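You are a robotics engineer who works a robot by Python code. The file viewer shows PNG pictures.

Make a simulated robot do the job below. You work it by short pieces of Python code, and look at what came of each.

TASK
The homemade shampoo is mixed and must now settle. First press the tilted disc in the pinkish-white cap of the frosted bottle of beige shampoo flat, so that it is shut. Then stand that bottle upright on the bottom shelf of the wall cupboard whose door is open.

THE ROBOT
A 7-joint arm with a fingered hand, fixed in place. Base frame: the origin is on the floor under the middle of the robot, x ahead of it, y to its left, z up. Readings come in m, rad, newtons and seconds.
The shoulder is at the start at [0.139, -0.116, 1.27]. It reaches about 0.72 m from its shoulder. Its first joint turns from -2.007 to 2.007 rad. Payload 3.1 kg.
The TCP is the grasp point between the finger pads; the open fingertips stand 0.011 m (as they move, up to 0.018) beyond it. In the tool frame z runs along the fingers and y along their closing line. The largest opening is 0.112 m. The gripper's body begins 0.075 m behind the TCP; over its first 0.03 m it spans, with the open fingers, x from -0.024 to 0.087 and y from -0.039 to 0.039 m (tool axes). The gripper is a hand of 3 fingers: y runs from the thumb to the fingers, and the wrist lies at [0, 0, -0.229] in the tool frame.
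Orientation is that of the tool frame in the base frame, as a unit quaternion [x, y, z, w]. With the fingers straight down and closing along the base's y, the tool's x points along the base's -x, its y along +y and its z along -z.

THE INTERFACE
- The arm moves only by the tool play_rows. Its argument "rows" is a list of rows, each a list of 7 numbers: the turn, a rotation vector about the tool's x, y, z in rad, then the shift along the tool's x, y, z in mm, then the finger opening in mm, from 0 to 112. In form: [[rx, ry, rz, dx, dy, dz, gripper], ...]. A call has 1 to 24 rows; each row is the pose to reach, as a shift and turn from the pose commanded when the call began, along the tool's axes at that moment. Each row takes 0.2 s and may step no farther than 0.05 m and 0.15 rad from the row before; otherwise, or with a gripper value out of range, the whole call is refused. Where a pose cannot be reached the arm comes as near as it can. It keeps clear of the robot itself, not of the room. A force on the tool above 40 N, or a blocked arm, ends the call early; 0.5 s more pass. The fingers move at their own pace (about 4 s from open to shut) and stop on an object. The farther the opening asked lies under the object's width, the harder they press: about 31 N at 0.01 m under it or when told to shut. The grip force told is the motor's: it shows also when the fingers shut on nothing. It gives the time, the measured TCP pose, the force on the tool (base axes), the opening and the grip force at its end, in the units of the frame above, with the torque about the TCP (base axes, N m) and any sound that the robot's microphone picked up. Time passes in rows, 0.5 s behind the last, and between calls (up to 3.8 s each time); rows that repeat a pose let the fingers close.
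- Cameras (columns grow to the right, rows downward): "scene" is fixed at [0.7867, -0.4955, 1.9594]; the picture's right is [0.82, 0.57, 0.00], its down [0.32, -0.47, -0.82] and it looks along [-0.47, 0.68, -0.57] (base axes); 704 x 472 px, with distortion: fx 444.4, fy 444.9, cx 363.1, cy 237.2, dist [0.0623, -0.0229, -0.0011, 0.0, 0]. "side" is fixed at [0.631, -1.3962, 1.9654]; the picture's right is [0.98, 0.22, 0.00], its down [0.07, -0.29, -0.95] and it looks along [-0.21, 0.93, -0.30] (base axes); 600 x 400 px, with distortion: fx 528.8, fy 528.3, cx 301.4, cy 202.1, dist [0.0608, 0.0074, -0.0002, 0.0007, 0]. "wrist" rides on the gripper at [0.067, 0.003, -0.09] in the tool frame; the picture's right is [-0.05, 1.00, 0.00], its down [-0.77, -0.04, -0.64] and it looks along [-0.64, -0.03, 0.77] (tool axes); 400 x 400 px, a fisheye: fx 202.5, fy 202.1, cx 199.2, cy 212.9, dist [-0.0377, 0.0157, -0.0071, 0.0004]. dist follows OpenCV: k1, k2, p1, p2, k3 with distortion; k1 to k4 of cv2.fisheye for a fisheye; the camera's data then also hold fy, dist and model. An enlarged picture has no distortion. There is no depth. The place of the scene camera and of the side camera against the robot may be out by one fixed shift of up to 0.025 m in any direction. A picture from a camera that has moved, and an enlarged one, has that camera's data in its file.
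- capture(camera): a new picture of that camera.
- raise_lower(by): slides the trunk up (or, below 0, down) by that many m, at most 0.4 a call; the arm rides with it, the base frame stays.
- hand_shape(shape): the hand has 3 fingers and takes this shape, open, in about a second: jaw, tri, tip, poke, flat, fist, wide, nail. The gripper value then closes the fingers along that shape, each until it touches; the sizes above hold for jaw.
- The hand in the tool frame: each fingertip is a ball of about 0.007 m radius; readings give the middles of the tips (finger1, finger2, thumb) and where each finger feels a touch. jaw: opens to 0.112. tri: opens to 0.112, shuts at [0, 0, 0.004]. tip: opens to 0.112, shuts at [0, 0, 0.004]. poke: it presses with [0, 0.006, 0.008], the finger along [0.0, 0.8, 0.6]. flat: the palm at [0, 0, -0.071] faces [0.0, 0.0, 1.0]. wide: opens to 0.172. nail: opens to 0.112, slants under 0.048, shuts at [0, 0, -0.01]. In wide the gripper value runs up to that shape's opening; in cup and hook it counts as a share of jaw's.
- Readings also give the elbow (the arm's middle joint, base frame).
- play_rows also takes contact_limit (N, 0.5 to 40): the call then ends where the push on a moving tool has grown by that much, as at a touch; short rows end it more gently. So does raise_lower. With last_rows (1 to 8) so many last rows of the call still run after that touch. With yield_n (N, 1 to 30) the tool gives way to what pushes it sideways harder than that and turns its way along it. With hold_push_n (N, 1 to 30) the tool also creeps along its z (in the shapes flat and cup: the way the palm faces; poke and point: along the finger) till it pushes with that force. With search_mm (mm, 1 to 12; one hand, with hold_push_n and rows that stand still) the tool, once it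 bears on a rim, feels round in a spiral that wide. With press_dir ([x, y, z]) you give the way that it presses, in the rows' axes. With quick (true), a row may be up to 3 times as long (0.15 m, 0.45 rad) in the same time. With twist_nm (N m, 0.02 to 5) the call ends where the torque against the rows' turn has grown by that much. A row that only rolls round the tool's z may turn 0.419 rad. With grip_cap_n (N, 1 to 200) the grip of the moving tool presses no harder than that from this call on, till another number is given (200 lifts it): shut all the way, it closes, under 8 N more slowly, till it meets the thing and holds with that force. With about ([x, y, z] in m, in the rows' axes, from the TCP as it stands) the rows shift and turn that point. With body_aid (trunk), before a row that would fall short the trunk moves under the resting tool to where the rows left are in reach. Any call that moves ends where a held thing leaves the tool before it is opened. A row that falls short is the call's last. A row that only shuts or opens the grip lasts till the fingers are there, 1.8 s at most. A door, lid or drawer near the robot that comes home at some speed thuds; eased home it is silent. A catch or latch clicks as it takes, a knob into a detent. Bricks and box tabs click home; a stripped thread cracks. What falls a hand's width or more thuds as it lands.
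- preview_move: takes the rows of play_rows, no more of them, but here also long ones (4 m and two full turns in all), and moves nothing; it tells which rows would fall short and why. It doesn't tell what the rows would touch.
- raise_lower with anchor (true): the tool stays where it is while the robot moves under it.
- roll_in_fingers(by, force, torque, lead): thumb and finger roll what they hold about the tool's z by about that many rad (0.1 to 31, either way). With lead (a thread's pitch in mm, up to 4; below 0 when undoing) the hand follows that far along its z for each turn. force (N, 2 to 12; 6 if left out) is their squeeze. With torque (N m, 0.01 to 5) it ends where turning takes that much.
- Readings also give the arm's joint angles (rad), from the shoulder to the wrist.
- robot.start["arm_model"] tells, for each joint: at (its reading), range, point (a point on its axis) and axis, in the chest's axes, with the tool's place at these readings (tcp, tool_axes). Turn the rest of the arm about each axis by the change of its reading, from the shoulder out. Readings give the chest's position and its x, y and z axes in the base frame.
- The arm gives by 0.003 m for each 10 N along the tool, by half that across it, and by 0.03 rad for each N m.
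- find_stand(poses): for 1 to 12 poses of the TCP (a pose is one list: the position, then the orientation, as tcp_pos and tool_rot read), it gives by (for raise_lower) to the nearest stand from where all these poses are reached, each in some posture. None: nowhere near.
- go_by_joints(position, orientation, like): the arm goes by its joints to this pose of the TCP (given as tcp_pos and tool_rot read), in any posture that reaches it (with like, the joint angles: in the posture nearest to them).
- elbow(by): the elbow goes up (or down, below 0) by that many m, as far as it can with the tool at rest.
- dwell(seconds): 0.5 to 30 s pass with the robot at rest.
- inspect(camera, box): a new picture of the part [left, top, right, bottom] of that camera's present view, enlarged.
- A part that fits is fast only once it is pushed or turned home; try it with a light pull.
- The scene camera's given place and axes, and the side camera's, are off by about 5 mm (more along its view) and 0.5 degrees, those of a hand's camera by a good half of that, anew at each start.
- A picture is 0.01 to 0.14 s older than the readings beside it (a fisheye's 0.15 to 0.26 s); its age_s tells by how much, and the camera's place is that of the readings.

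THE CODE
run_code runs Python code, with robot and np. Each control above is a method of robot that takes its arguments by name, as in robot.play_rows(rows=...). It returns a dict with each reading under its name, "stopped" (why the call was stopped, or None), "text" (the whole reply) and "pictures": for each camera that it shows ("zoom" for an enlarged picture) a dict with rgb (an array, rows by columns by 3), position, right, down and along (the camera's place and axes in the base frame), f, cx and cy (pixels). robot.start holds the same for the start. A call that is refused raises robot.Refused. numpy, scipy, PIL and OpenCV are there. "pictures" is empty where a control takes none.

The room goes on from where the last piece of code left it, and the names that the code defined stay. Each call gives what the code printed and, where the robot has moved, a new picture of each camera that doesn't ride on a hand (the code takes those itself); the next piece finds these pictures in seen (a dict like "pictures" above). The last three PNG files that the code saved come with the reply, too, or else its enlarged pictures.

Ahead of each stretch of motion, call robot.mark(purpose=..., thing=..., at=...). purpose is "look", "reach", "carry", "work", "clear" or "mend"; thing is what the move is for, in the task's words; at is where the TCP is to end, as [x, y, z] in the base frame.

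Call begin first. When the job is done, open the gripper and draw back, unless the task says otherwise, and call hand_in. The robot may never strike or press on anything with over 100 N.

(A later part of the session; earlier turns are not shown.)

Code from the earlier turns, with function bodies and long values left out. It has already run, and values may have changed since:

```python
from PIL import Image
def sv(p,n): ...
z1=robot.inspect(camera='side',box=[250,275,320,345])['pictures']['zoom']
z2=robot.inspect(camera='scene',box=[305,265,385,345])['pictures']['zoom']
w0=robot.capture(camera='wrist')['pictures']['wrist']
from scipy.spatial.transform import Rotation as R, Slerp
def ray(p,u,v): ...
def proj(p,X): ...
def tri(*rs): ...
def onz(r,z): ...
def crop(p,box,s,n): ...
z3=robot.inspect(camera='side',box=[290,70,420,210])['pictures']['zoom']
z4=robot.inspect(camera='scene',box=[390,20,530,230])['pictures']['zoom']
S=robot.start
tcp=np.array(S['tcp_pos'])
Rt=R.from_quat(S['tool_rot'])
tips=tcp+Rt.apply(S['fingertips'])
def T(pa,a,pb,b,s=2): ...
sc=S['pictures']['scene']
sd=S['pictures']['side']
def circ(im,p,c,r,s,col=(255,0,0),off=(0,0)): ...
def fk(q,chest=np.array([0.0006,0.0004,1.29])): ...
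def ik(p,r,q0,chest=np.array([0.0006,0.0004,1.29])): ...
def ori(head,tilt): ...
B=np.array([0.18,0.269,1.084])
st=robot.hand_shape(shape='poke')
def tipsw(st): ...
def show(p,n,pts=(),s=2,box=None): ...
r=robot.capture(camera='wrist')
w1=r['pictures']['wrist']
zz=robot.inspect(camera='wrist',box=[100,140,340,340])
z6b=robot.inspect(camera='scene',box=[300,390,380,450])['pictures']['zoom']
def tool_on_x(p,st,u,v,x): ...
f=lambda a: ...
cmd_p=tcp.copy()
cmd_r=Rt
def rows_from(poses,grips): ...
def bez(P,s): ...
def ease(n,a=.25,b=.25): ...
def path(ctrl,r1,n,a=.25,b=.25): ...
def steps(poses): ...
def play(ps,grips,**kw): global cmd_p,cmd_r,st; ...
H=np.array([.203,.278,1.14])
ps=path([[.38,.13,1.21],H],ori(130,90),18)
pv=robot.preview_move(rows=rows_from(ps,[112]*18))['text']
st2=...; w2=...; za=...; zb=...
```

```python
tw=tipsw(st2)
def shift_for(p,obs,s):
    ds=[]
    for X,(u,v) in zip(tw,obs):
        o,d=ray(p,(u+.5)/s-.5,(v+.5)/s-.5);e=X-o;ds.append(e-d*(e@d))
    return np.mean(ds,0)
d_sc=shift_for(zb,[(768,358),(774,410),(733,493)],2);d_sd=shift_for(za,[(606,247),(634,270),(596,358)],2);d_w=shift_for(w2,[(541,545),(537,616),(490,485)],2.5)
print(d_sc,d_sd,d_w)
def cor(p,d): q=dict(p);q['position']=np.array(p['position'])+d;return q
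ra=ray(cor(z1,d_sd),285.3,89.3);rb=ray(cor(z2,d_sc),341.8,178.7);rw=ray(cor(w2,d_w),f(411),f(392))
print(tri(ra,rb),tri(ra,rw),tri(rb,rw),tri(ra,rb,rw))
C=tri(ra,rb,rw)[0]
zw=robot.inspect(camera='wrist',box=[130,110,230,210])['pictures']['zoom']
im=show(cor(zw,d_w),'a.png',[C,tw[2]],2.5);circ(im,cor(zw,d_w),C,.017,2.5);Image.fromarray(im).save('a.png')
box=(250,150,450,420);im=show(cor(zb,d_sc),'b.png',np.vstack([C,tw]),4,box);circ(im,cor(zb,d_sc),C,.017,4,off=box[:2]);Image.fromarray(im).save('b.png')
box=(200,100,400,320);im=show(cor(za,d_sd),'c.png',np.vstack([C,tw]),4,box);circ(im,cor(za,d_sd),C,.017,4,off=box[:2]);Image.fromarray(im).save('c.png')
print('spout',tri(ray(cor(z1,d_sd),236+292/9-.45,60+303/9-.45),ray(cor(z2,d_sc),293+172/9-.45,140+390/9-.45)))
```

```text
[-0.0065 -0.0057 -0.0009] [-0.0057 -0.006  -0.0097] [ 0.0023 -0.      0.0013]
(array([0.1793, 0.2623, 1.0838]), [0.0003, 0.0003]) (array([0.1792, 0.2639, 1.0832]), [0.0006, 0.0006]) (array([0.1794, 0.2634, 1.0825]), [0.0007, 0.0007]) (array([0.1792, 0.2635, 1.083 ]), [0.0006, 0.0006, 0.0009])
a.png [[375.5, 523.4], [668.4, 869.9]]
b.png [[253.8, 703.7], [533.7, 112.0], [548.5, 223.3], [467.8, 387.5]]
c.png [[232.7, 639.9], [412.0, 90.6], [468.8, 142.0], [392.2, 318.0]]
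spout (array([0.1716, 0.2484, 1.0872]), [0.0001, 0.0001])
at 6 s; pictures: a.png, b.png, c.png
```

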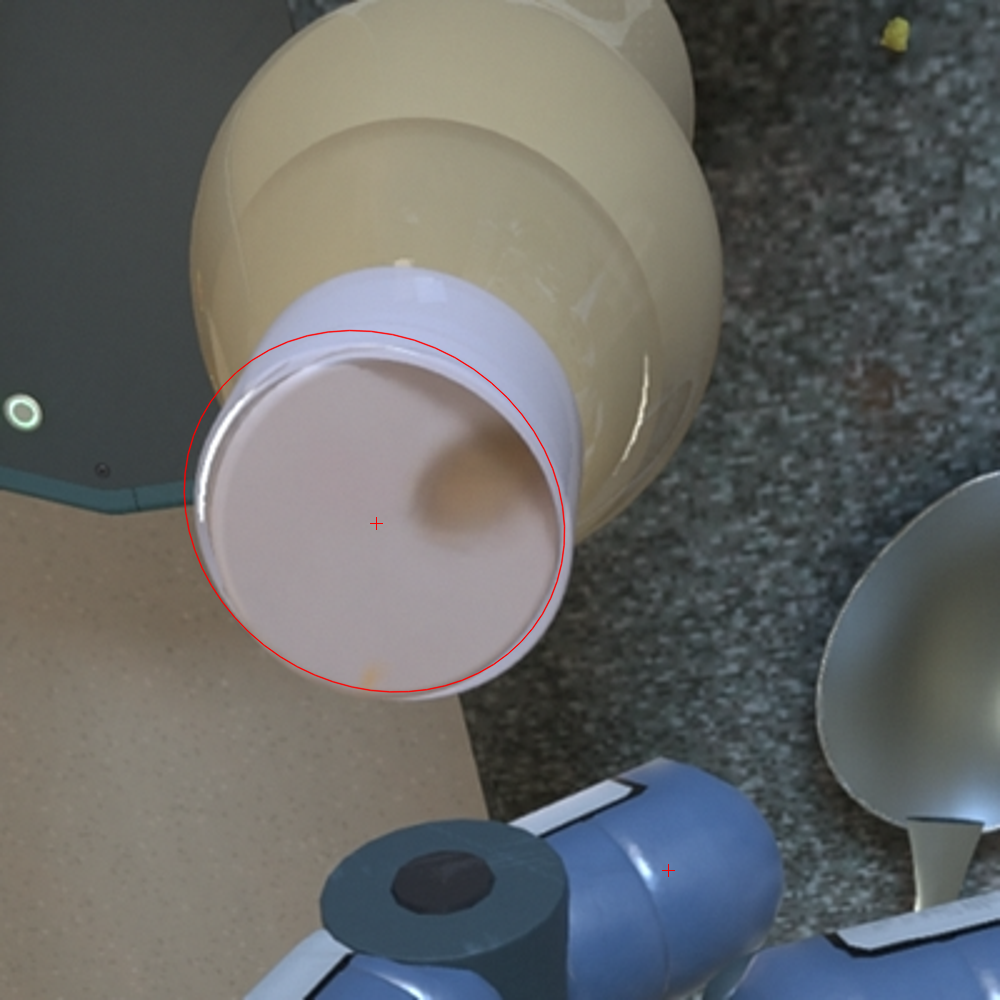

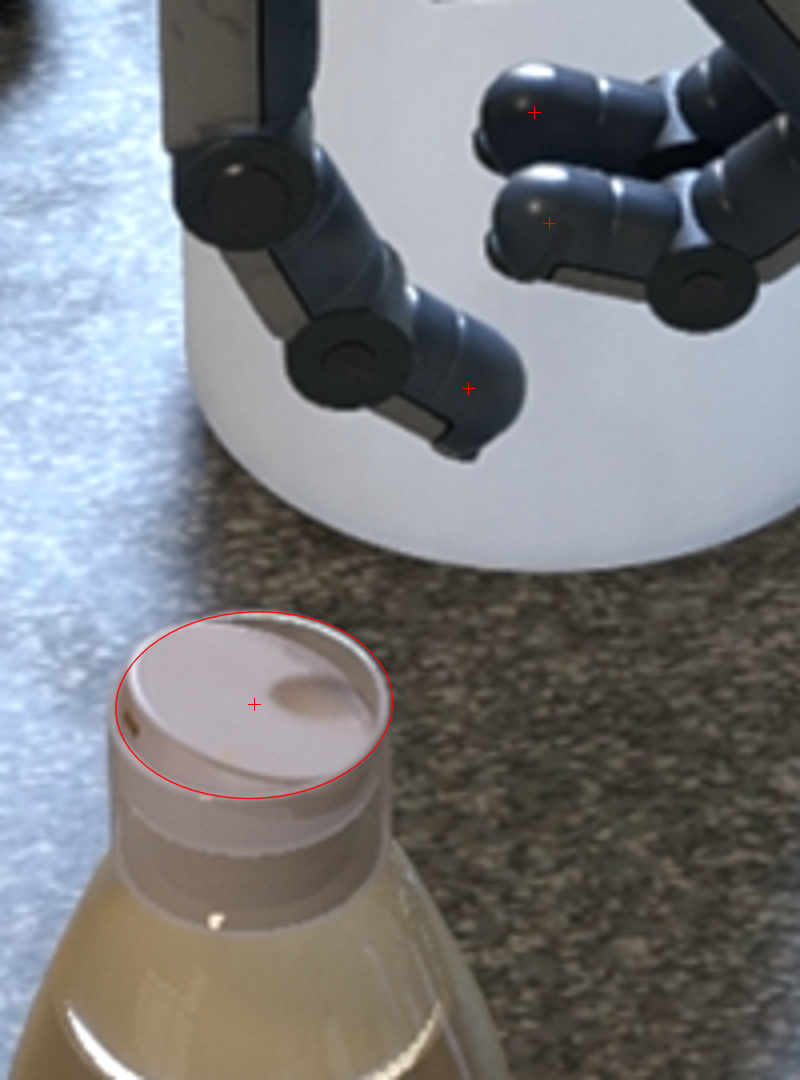

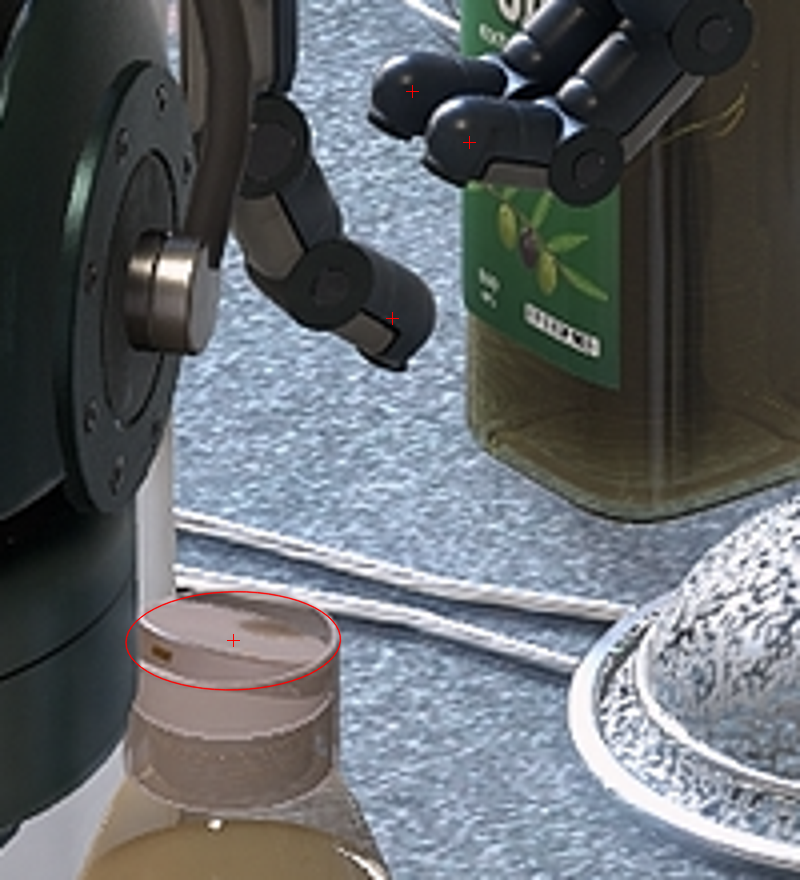

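```python
C=np.array([.1793,.2625,1.0835]);Pp=C+.010*np.array([-.49,-.87,0])
robot.mark(purpose='reach',thing='tilted disc in the cap of the shampoo bottle',at=[Pp[0],Pp[1],1.107])
play(path([[Pp[0],Pp[1],1.128],[Pp[0],Pp[1],1.107]],cmd_r,5),112)
e=(Pp-tipsw(st)[2])*[1,1,0];print('err',e)
if np.linalg.norm(e)<.003 and not st['stopped']:
    robot.mark(purpose='work',thing='tilted disc in the cap of the shampoo bottle',at=[Pp[0],Pp[1],1.095])
    ps=[(cmd_p+e*min(1,(i+1)/2)+[0,0,-.001*(i+1)],cmd_r) for i in range(18)]
    play(ps,112,contact_limit=12)
def look():
    global zw,za,zb
    zw=robot.inspect(camera='wrist',box=[150,130,260,240])['pictures']['zoom'];show(zw,'a.png',(),2.5)
    zb=robot.inspect(camera='scene',box=[310,270,390,350])['pictures']['zoom'];show(zb,'b.png',(),2)
    za=robot.inspect(camera='side',box=[250,275,320,345])['pictures']['zoom'];show(za,'c.png',(),2)
look()
```

```text
t: 8.6
tcp_pos: [0.1733, 0.2544, 1.106]
tool_rot: [0.423, 0.906, 0.0, 0.003]
force: [0.4, 0.0, 0.4]
torque: [0.02, 0.01, 0.0]
finger_gap: 0.0
grasp_force: 0.0
shape: poke
fingertips: [[0.0105, 0.009, -0.0284], [-0.0093, 0.0092, -0.0274], [-0.0003, -0.0002, 0.0045]]
joint angles: [0.321, -1.96, 0.426, 2.035, -0.009, 0.681, 0.948]
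elbow: [0.1833, 0.0812, 1.4902]
joints allow a turn about the tool's z of: [2.094, -3.84]
trunk travel left (down, up): [-0.867, 0.123]
chest position: [0.0011, 0.0017, 1.2902]
chest axes: [[1.0, 0.0, -0.0005], [0.0, 1.0, -0.0018], [0.0005, 0.0018, 1.0]]
err [ 0.001  -0.0002 -0.    ]
t: 12.5
tcp_pos: [0.1733, 0.2541, 1.0968]
tool_rot: [0.423, 0.906, 0.001, 0.002]
force: [0.8, 0.0, 4.5]
torque: [0.05, -0.06, 0.02]
finger_gap: 0.0
grasp_force: 0.0
shape: poke
fingertips: [[0.0105, 0.009, -0.0284], [-0.0093, 0.0092, -0.0274], [-0.0003, -0.0002, 0.0045]]
touch: [-, -, [0.002, 0.0018, 0.0124]]
joint angles: [0.319, -1.957, 0.456, 2.039, -0.01, 0.648, 0.948]
elbow: [0.1858, 0.0901, 1.4878]
joints allow a turn about the tool's z of: [2.094, -1.745]
trunk travel left (down, up): [-0.868, 0.122]
chest position: [-0.0, 0.0019, 1.2899]
chest axes: [[1.0, 0.0, -0.0005], [0.0, 1.0, -0.0012], [0.0005, 0.0012, 1.0]]
heard: click
stopped in row 17: the force on the tool changed by as much as was asked; the commanded pose now lies on the row's line, as far along as the tool got
at 12 s; pictures: scene, side, a.png, b.png, c.png
```

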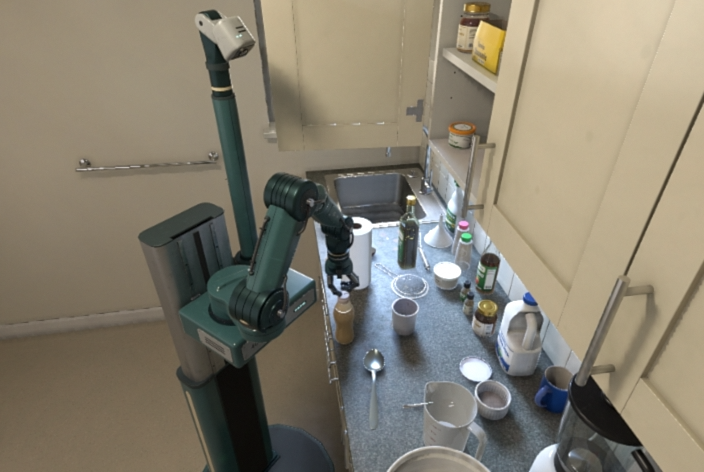

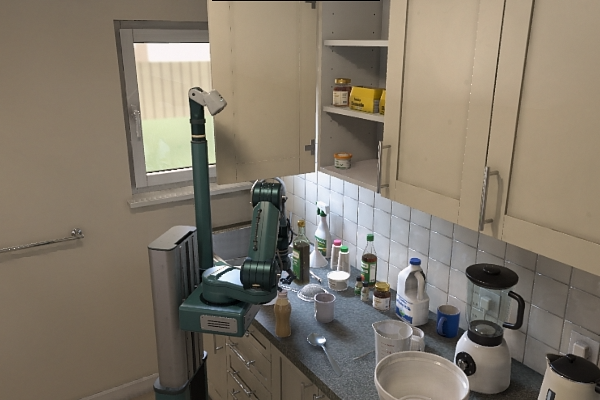

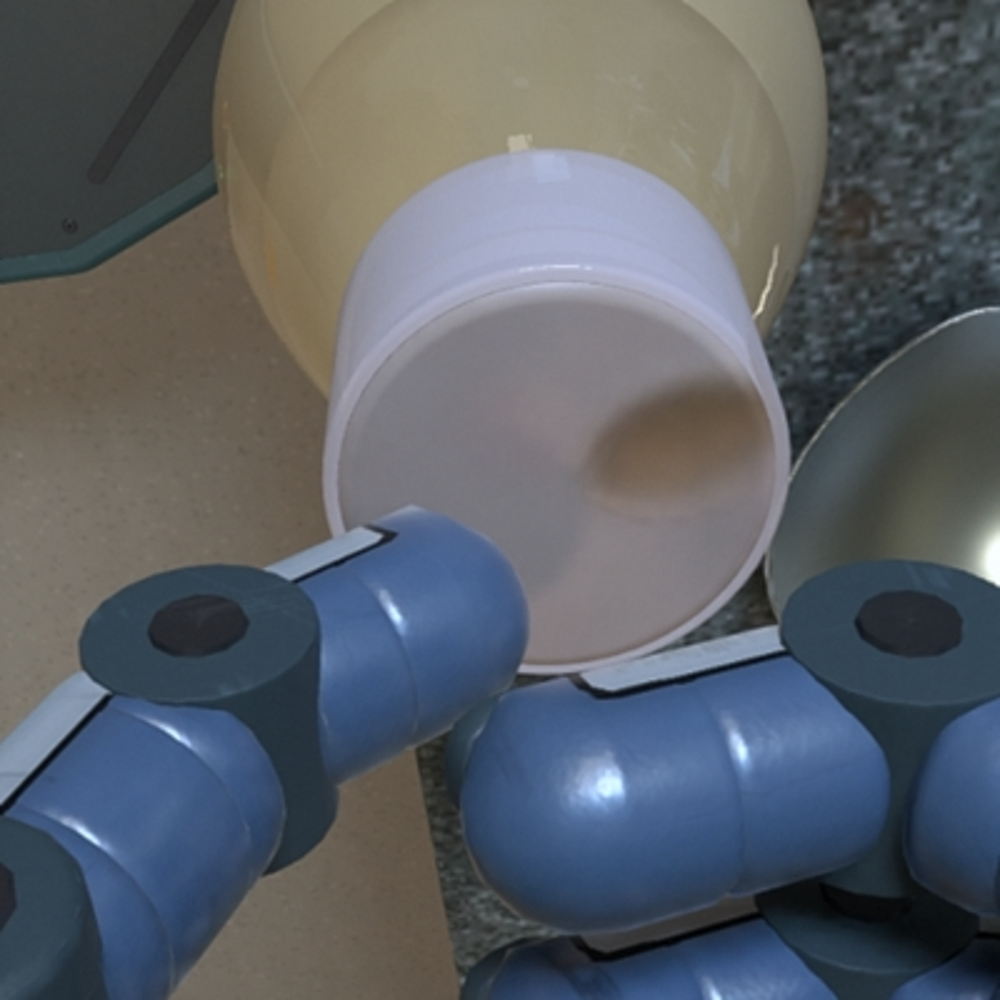

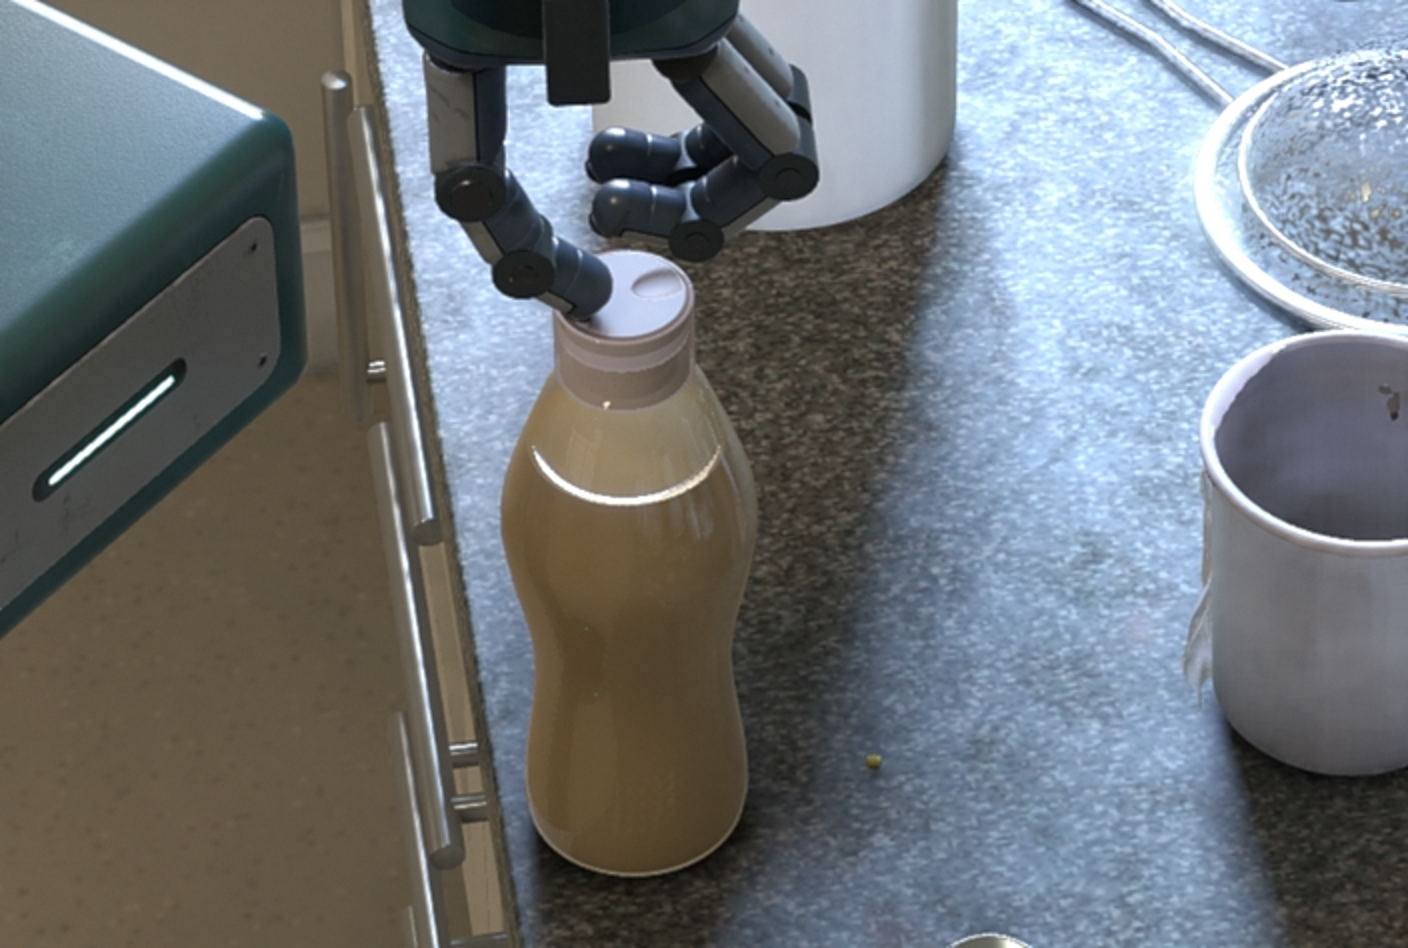

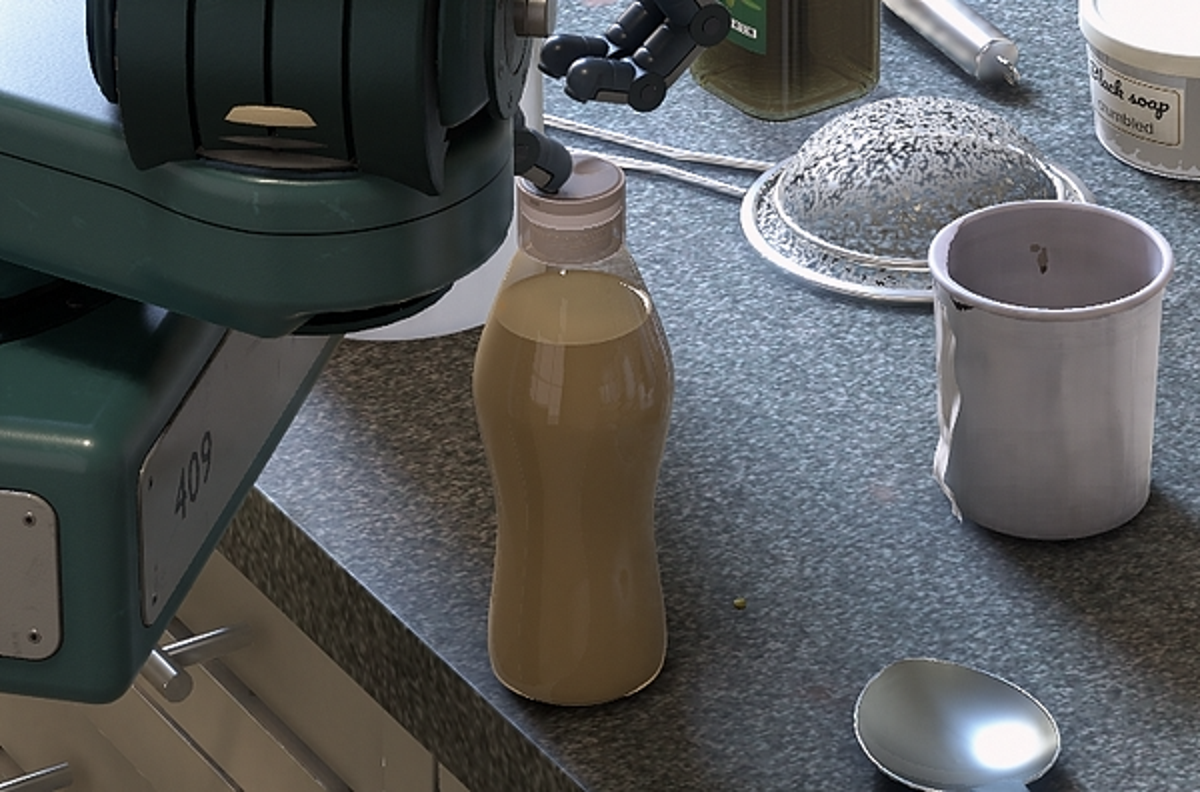

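```python
for p,d,n,box in[(zb,d_sc,'a.png',(200,100,430,460)),(za,d_sd,'b.png',(190,50,390,380))]:
    im=show(p,n,(),3,box)
    for dz,r in [(0,.017),(-.065,.0317),(-.113,.0255),(-.165,.028)]: circ(im,cor(p,d),C+[0,0,dz],r,3,off=box[:2])
    Image.fromarray(im).save(n)
def sim(ps,q=None,every=2):
    q=np.array(st['joint angles']) if q is None else q
    for i,(p,r) in enumerate(ps):
        q1,e=ik(p,r,q);P=fk(q1)[2]
        if i%every==every-1 or i==len(ps)-1: print(i,p.round(3),q1.round(2),'dq',np.abs(q1-q).max().round(2),round(e,3),'el',P[3].round(2),'wr',P[5].round(2))
        q=q1
    return q
g=ori(130,15);Wst=C+[0,0,-.111];G=Wst+g.apply([0,0,.004]);PRE=Wst-g.apply([0,0,.075])
ps=path([cmd_p+[0,0,.07],[PRE[0]+.02,PRE[1]-.025,1.15],PRE],g,20,.2,.2)
print(steps(ps));q=sim(ps);print(robot.preview_move(rows=rows_from(ps+[(G,g)],[112]*21))['text'])
```

```text
(np.float64(0.02163587628851495), 0.08198634631329903)
1 [0.174 0.254 1.103] [ 0.34 -1.96  0.43  2.06  0.04  0.63  0.89] dq 0.04 0.0 el [0.19 0.08 1.49] wr [0.18 0.25 1.33]
3 [0.176 0.251 1.119] [ 0.42 -1.95  0.34  2.12  0.2   0.57  0.66] dq 0.14 0.0 el [0.19 0.05 1.5 ] wr [0.2  0.22 1.34]
5 [0.184 0.243 1.132] [ 0.57 -1.93  0.29  2.18  0.53  0.52  0.23] dq 0.24 0.0 el [0.2  0.02 1.51] wr [0.23 0.19 1.35]
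7 [0.195 0.233 1.136] [ 0.77 -1.94  0.33  2.19  0.89  0.57 -0.27] dq 0.25 0.0 el [0.2 0.  1.5] wr [0.26 0.15 1.34]
9 [0.207 0.221 1.13 ] [ 0.95 -1.92  0.44  2.16  1.14  0.7  -0.69] dq 0.19 0.0 el [ 0.21 -0.01  1.49] wr [0.3  0.11 1.31]
11 [0.218 0.211 1.113] [ 1.08 -1.88  0.62  2.1   1.29  0.86 -1.  ] dq 0.14 0.0 el [ 0.24 -0.01  1.46] wr [0.32 0.08 1.27]
13 [0.226 0.204 1.085] [ 1.14 -1.81  0.85  2.    1.36  1.02 -1.23] dq 0.12 0.0 el [ 0.27 -0.    1.42] wr [0.35 0.06 1.21]
15 [0.229 0.202 1.045] [ 1.13 -1.74  1.14  1.84  1.41  1.17 -1.4 ] dq 0.15 0.0 el [0.31 0.   1.36] wr [0.36 0.04 1.14]
17 [0.227 0.205 1.006] [ 1.08 -1.66  1.4   1.66  1.43  1.28 -1.48] dq 0.11 0.0 el [0.32 0.01 1.3 ] wr [0.37 0.04 1.07]
19 [0.226 0.207 0.992] [ 1.05 -1.63  1.49  1.58  1.44  1.32 -1.5 ] dq 0.02 0.0 el [0.33 0.01 1.28] wr [0.37 0.04 1.05]
every row is in reach
fingertips at the last pose, as now bent (base frame): [[0.2, 0.252, 0.987], [0.204, 0.248, 0.967], [0.175, 0.268, 0.969]]
at 12 s; pictures: scene, side, a.png, b.png
```

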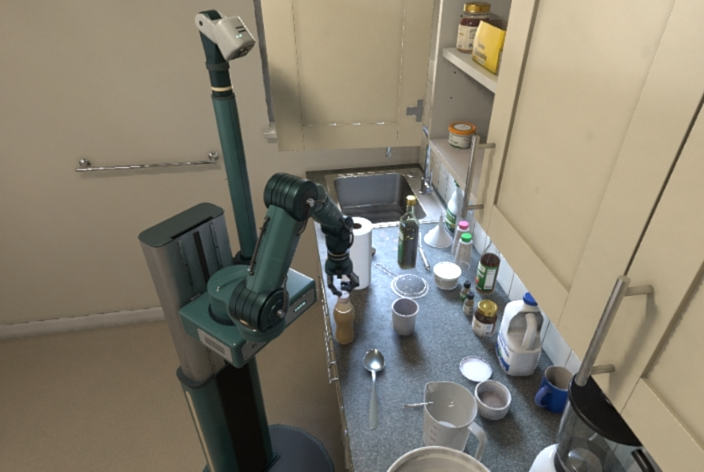

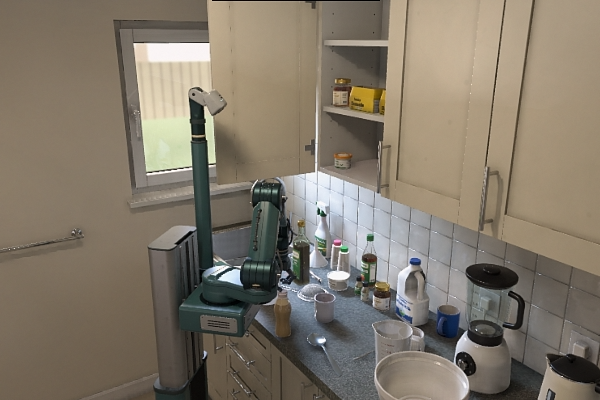

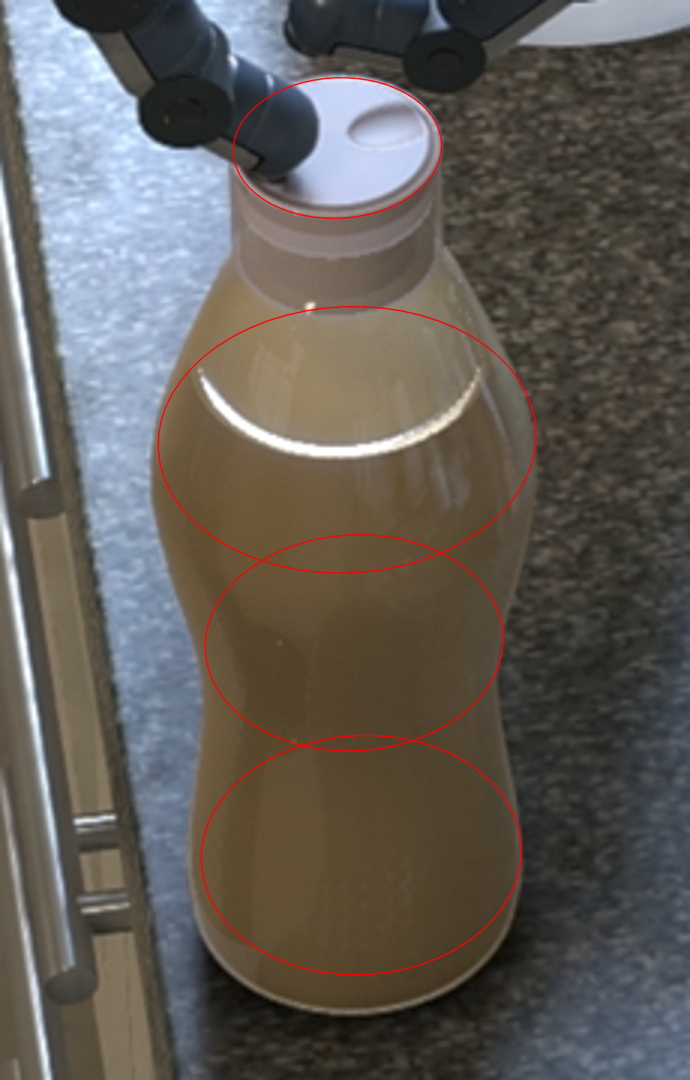

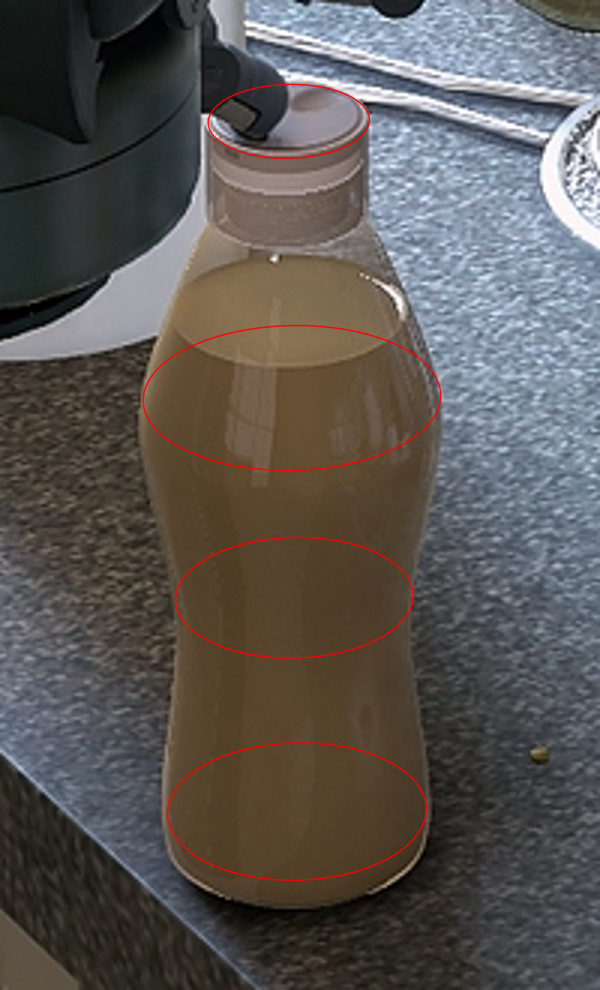

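```python
Wst=C+[-.0006,-.0005,-.115];G=Wst+g.apply([0,0,.005]);PRE=Wst-g.apply([0,0,.075])
ps=path([cmd_p+[0,0,.07],[PRE[0]+.02,PRE[1]-.025,1.15],PRE],g,18,.2,.2)
robot.mark(purpose='reach',thing='frosted bottle of beige shampoo',at=G.tolist())
play(ps,112)
if not st['stopped']:
    st=robot.hand_shape(shape='jaw');print(st['text'])
w3=robot.capture(camera='wrist')['pictures']['wrist']
dwt=R.from_quat(st2['tool_rot']).inv().apply(d_w)
def wc(p): return cor(p,R.from_quat(st['tool_rot']).apply(dwt))
im=show(wc(w3),'a.png',[C,Wst],2.5)
for dz,r in [(0,.017),(-.07,.032),(-.115,.0255),(-.176,.027)]: circ(im,wc(w3),C+[0,0,dz],r,2.5)
Image.fromarray(im).save('a.png')
za=robot.inspect(camera='side',box=[250,275,340,350])['pictures']['zoom'];show(za,'b.png',(),2)
zb=robot.inspect(camera='scene',box=[310,270,390,350])['pictures']['zoom'];show(zb,'c.png',(),2);
```

```text
t: 16.4
tcp_pos: [0.2244, 0.2067, 0.9869]
tool_rot: [0.337, 0.718, 0.256, -0.552]
force: [-0.3, 0.6, 0.0]
torque: [0.01, -0.02, 0.02]
finger_gap: 0.0
grasp_force: 0.1
shape: poke
fingertips: [[0.0105, 0.009, -0.0284], [-0.0093, 0.0092, -0.0274], [-0.0003, -0.0002, 0.0045]]
joint angles: [0.981, -1.569, 1.504, 1.62, 1.456, 1.311, -1.55]
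elbow: [0.3345, 0.0151, 1.2715]
joints allow a turn about the tool's z of: [4.887, -2.094]
trunk travel left (down, up): [-0.868, 0.122]
chest position: [0.0013, 0.0005, 1.2906]
chest axes: [[1.0, 0.0, -0.0012], [0.0, 1.0, -0.0008], [0.0012, 0.0008, 1.0]]
t: 17.4
tcp_pos: [0.2246, 0.2069, 0.9864]
tool_rot: [0.338, 0.719, 0.256, -0.551]
force: [0.1, -0.5, 0.0]
torque: [-0.02, 0.02, -0.02]
finger_gap: 0.1122
grasp_force: 0.1
shape: jaw
fingertips: [[0.0102, 0.0622, 0.0047], [-0.0093, 0.0622, 0.0048], [-0.0004, -0.0613, 0.0039]]
joint angles: [0.979, -1.569, 1.504, 1.618, 1.457, 1.307, -1.548]
elbow: [0.3372, 0.0139, 1.2757]
trunk travel left (down, up): [-0.868, 0.122]
chest position: [0.0012, 0.0004, 1.2905]
chest axes: [[1.0, 0.0, -0.0011], [0.0, 1.0, -0.0008], [0.0011, 0.0008, 1.0]]
a.png [[478.8, 31.0], [498.9, 368.2]]
at 17 s; pictures: scene, side, a.png, b.png, c.png
```

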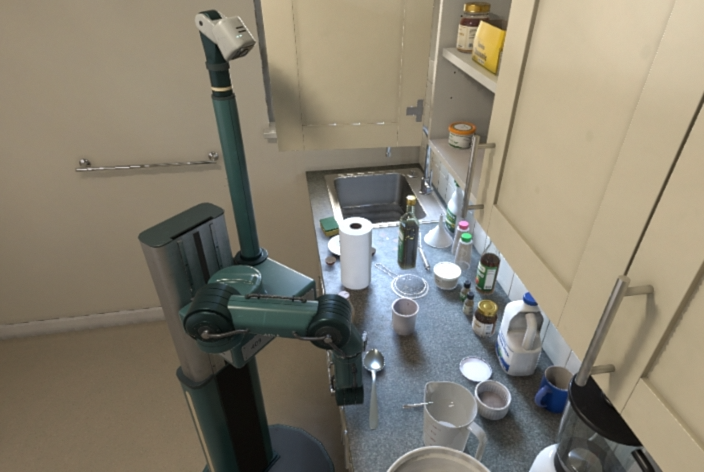

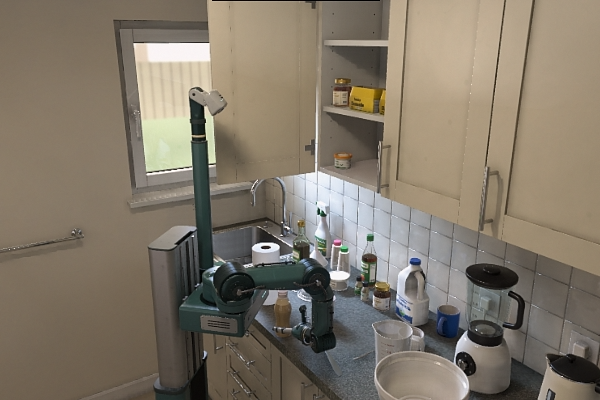

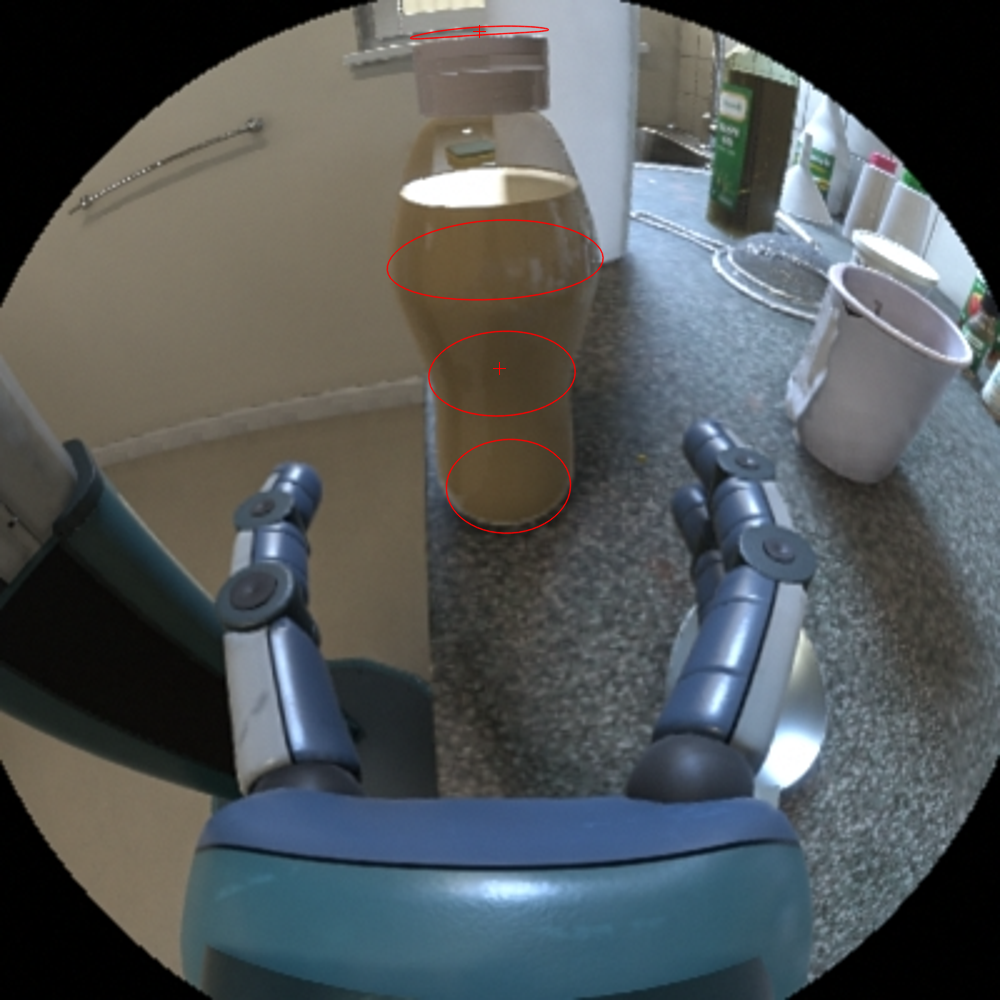

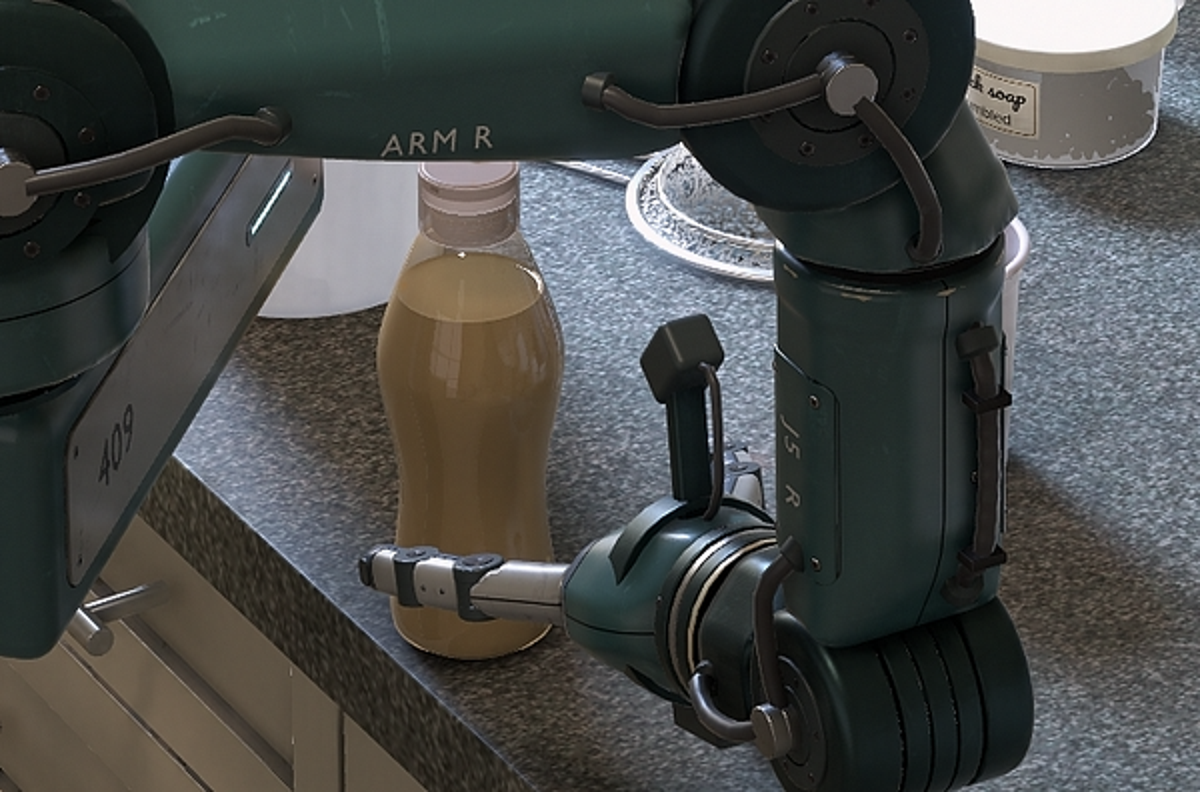

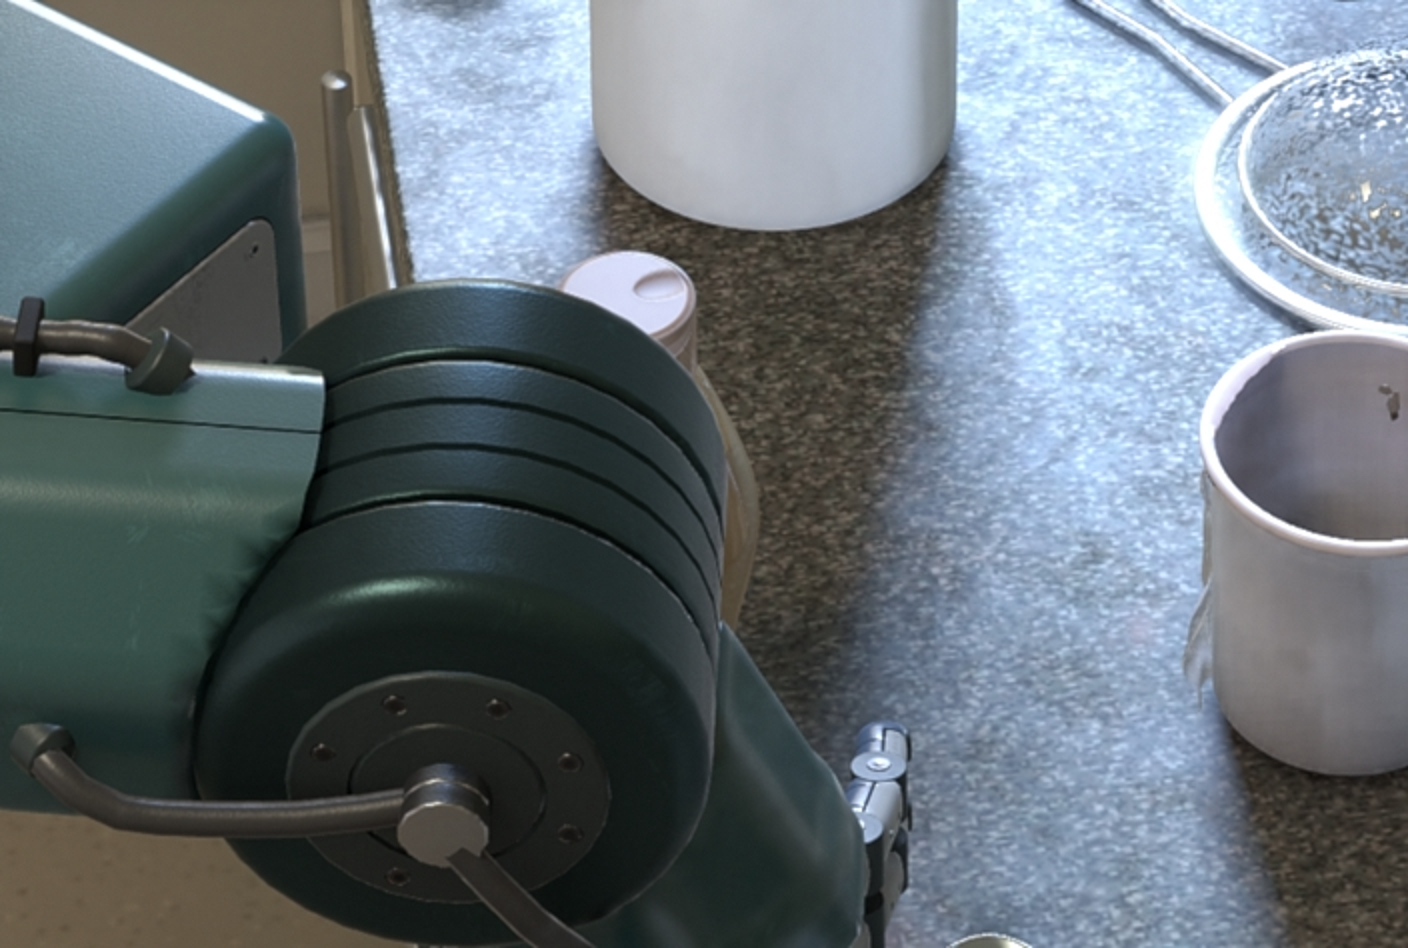

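```python
robot.mark(purpose='reach',thing='frosted bottle of beige shampoo',at=G.tolist())
ps=path([G+[.0005,0,.001]],g,7,.3,.4)
gr=list(np.linspace(108,76,7))+[35,35]
play(ps+[ps[-1]]*2,gr,grip_cap_n=25)
stG=st
w4=robot.capture(camera='wrist')['pictures']['wrist']
im=show(wc(w4),'a.png',tipsw(st),2.5)
for dz,r in [(-.07,.032),(-.115,.0255),(-.176,.027)]: circ(im,wc(w4),C+[0,0,dz],r,2.5)
Image.fromarray(im).save('a.png')
za=robot.inspect(camera='side',box=[250,275,340,350])['pictures']['zoom'];show(za,'b.png',(),2);
for n,a,b in [('shelf fl corner',(404,549),(567,535)),('upper shelf bot',(422,229),(623,160)),('tub top',(532,479),(716,479)),('handle top',(745,402),(779,522)),('handle bot',(735,694),(722,885)),('door corner',(376,577),(531,563)),('handle mount',(798,432),(861,563)),('panel corner',(835,624),(860,832))]:
    print(n,T(cor(z3,d_sd),a,cor(z4,d_sc),b))
for n,a,b in [('door free corner',(436,369),(558,302)),('handle2 top',(975,334),(1248,556))]:
    print(n,T(cor(sd,d_sd),a,cor(sc,d_sc),b))
```

```text
t: 20.9
tcp_pos: [0.1776, 0.2637, 0.9663]
tool_rot: [0.337, 0.72, 0.254, -0.551]
force: [0.8, 0.2, -1.4]
mean force: [-0.02, 0.57, -0.3]
torque: [-0.02, 0.0, -0.03]
finger_gap: 0.0421
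grasp_force: 22.2
shape: jaw
fingertips: [[0.0098, 0.0248, 0.0031], [-0.0104, 0.0264, 0.004], [0.0003, -0.0298, 0.0028]]
touch: [[0.0097, 0.0228, 0.0027], [-0.0095, 0.0229, 0.0031], [0.0, -0.0262, 0.0025]]
joint angles: [0.866, -1.74, 1.581, 1.59, 1.754, 1.311, -1.597]
elbow: [0.3004, 0.0736, 1.2556]
joints allow a turn about the tool's z of: [5.061, -1.92]
trunk travel left (down, up): [-0.868, 0.122]
chest position: [0.001, 0.001, 1.2905]
chest axes: [[1.0, 0.0, -0.0009], [0.0, 1.0, -0.0012], [0.0009, 0.0012, 1.0]]
a.png [[604.5, 448.9], [604.2, 518.9], [365.8, 495.6]]
shelf fl corner (array([0.2508, 0.5898, 1.4669]), [0.0003, 0.0003])
upper shelf bot (array([0.2578, 0.6045, 1.6862]), [0.0002, 0.0002])
tub top (array([0.337 , 0.6052, 1.5171]), [0.0004, 0.0004])
handle top (array([0.5043, 0.2611, 1.6421]), [0.0003, 0.0003])
handle bot (array([0.5071, 0.2503, 1.4759]), [0.0, 0.0])
door corner (array([0.2338, 0.5772, 1.4489]), [0.0005, 0.0005])
handle mount (array([0.5325, 0.2874, 1.6217]), [0.0008, 0.0008])
panel corner (array([0.5609, 0.258 , 1.518 ]), [0.0004, 0.0004])
door free corner (array([-0.0683,  0.3111,  1.453 ]), [0.0, 0.0])
handle2 top (array([ 0.7947, -0.024 ,  1.6404]), [0.0017, 0.0017])
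at 21 s; pictures: scene, side, a.png, b.png
```

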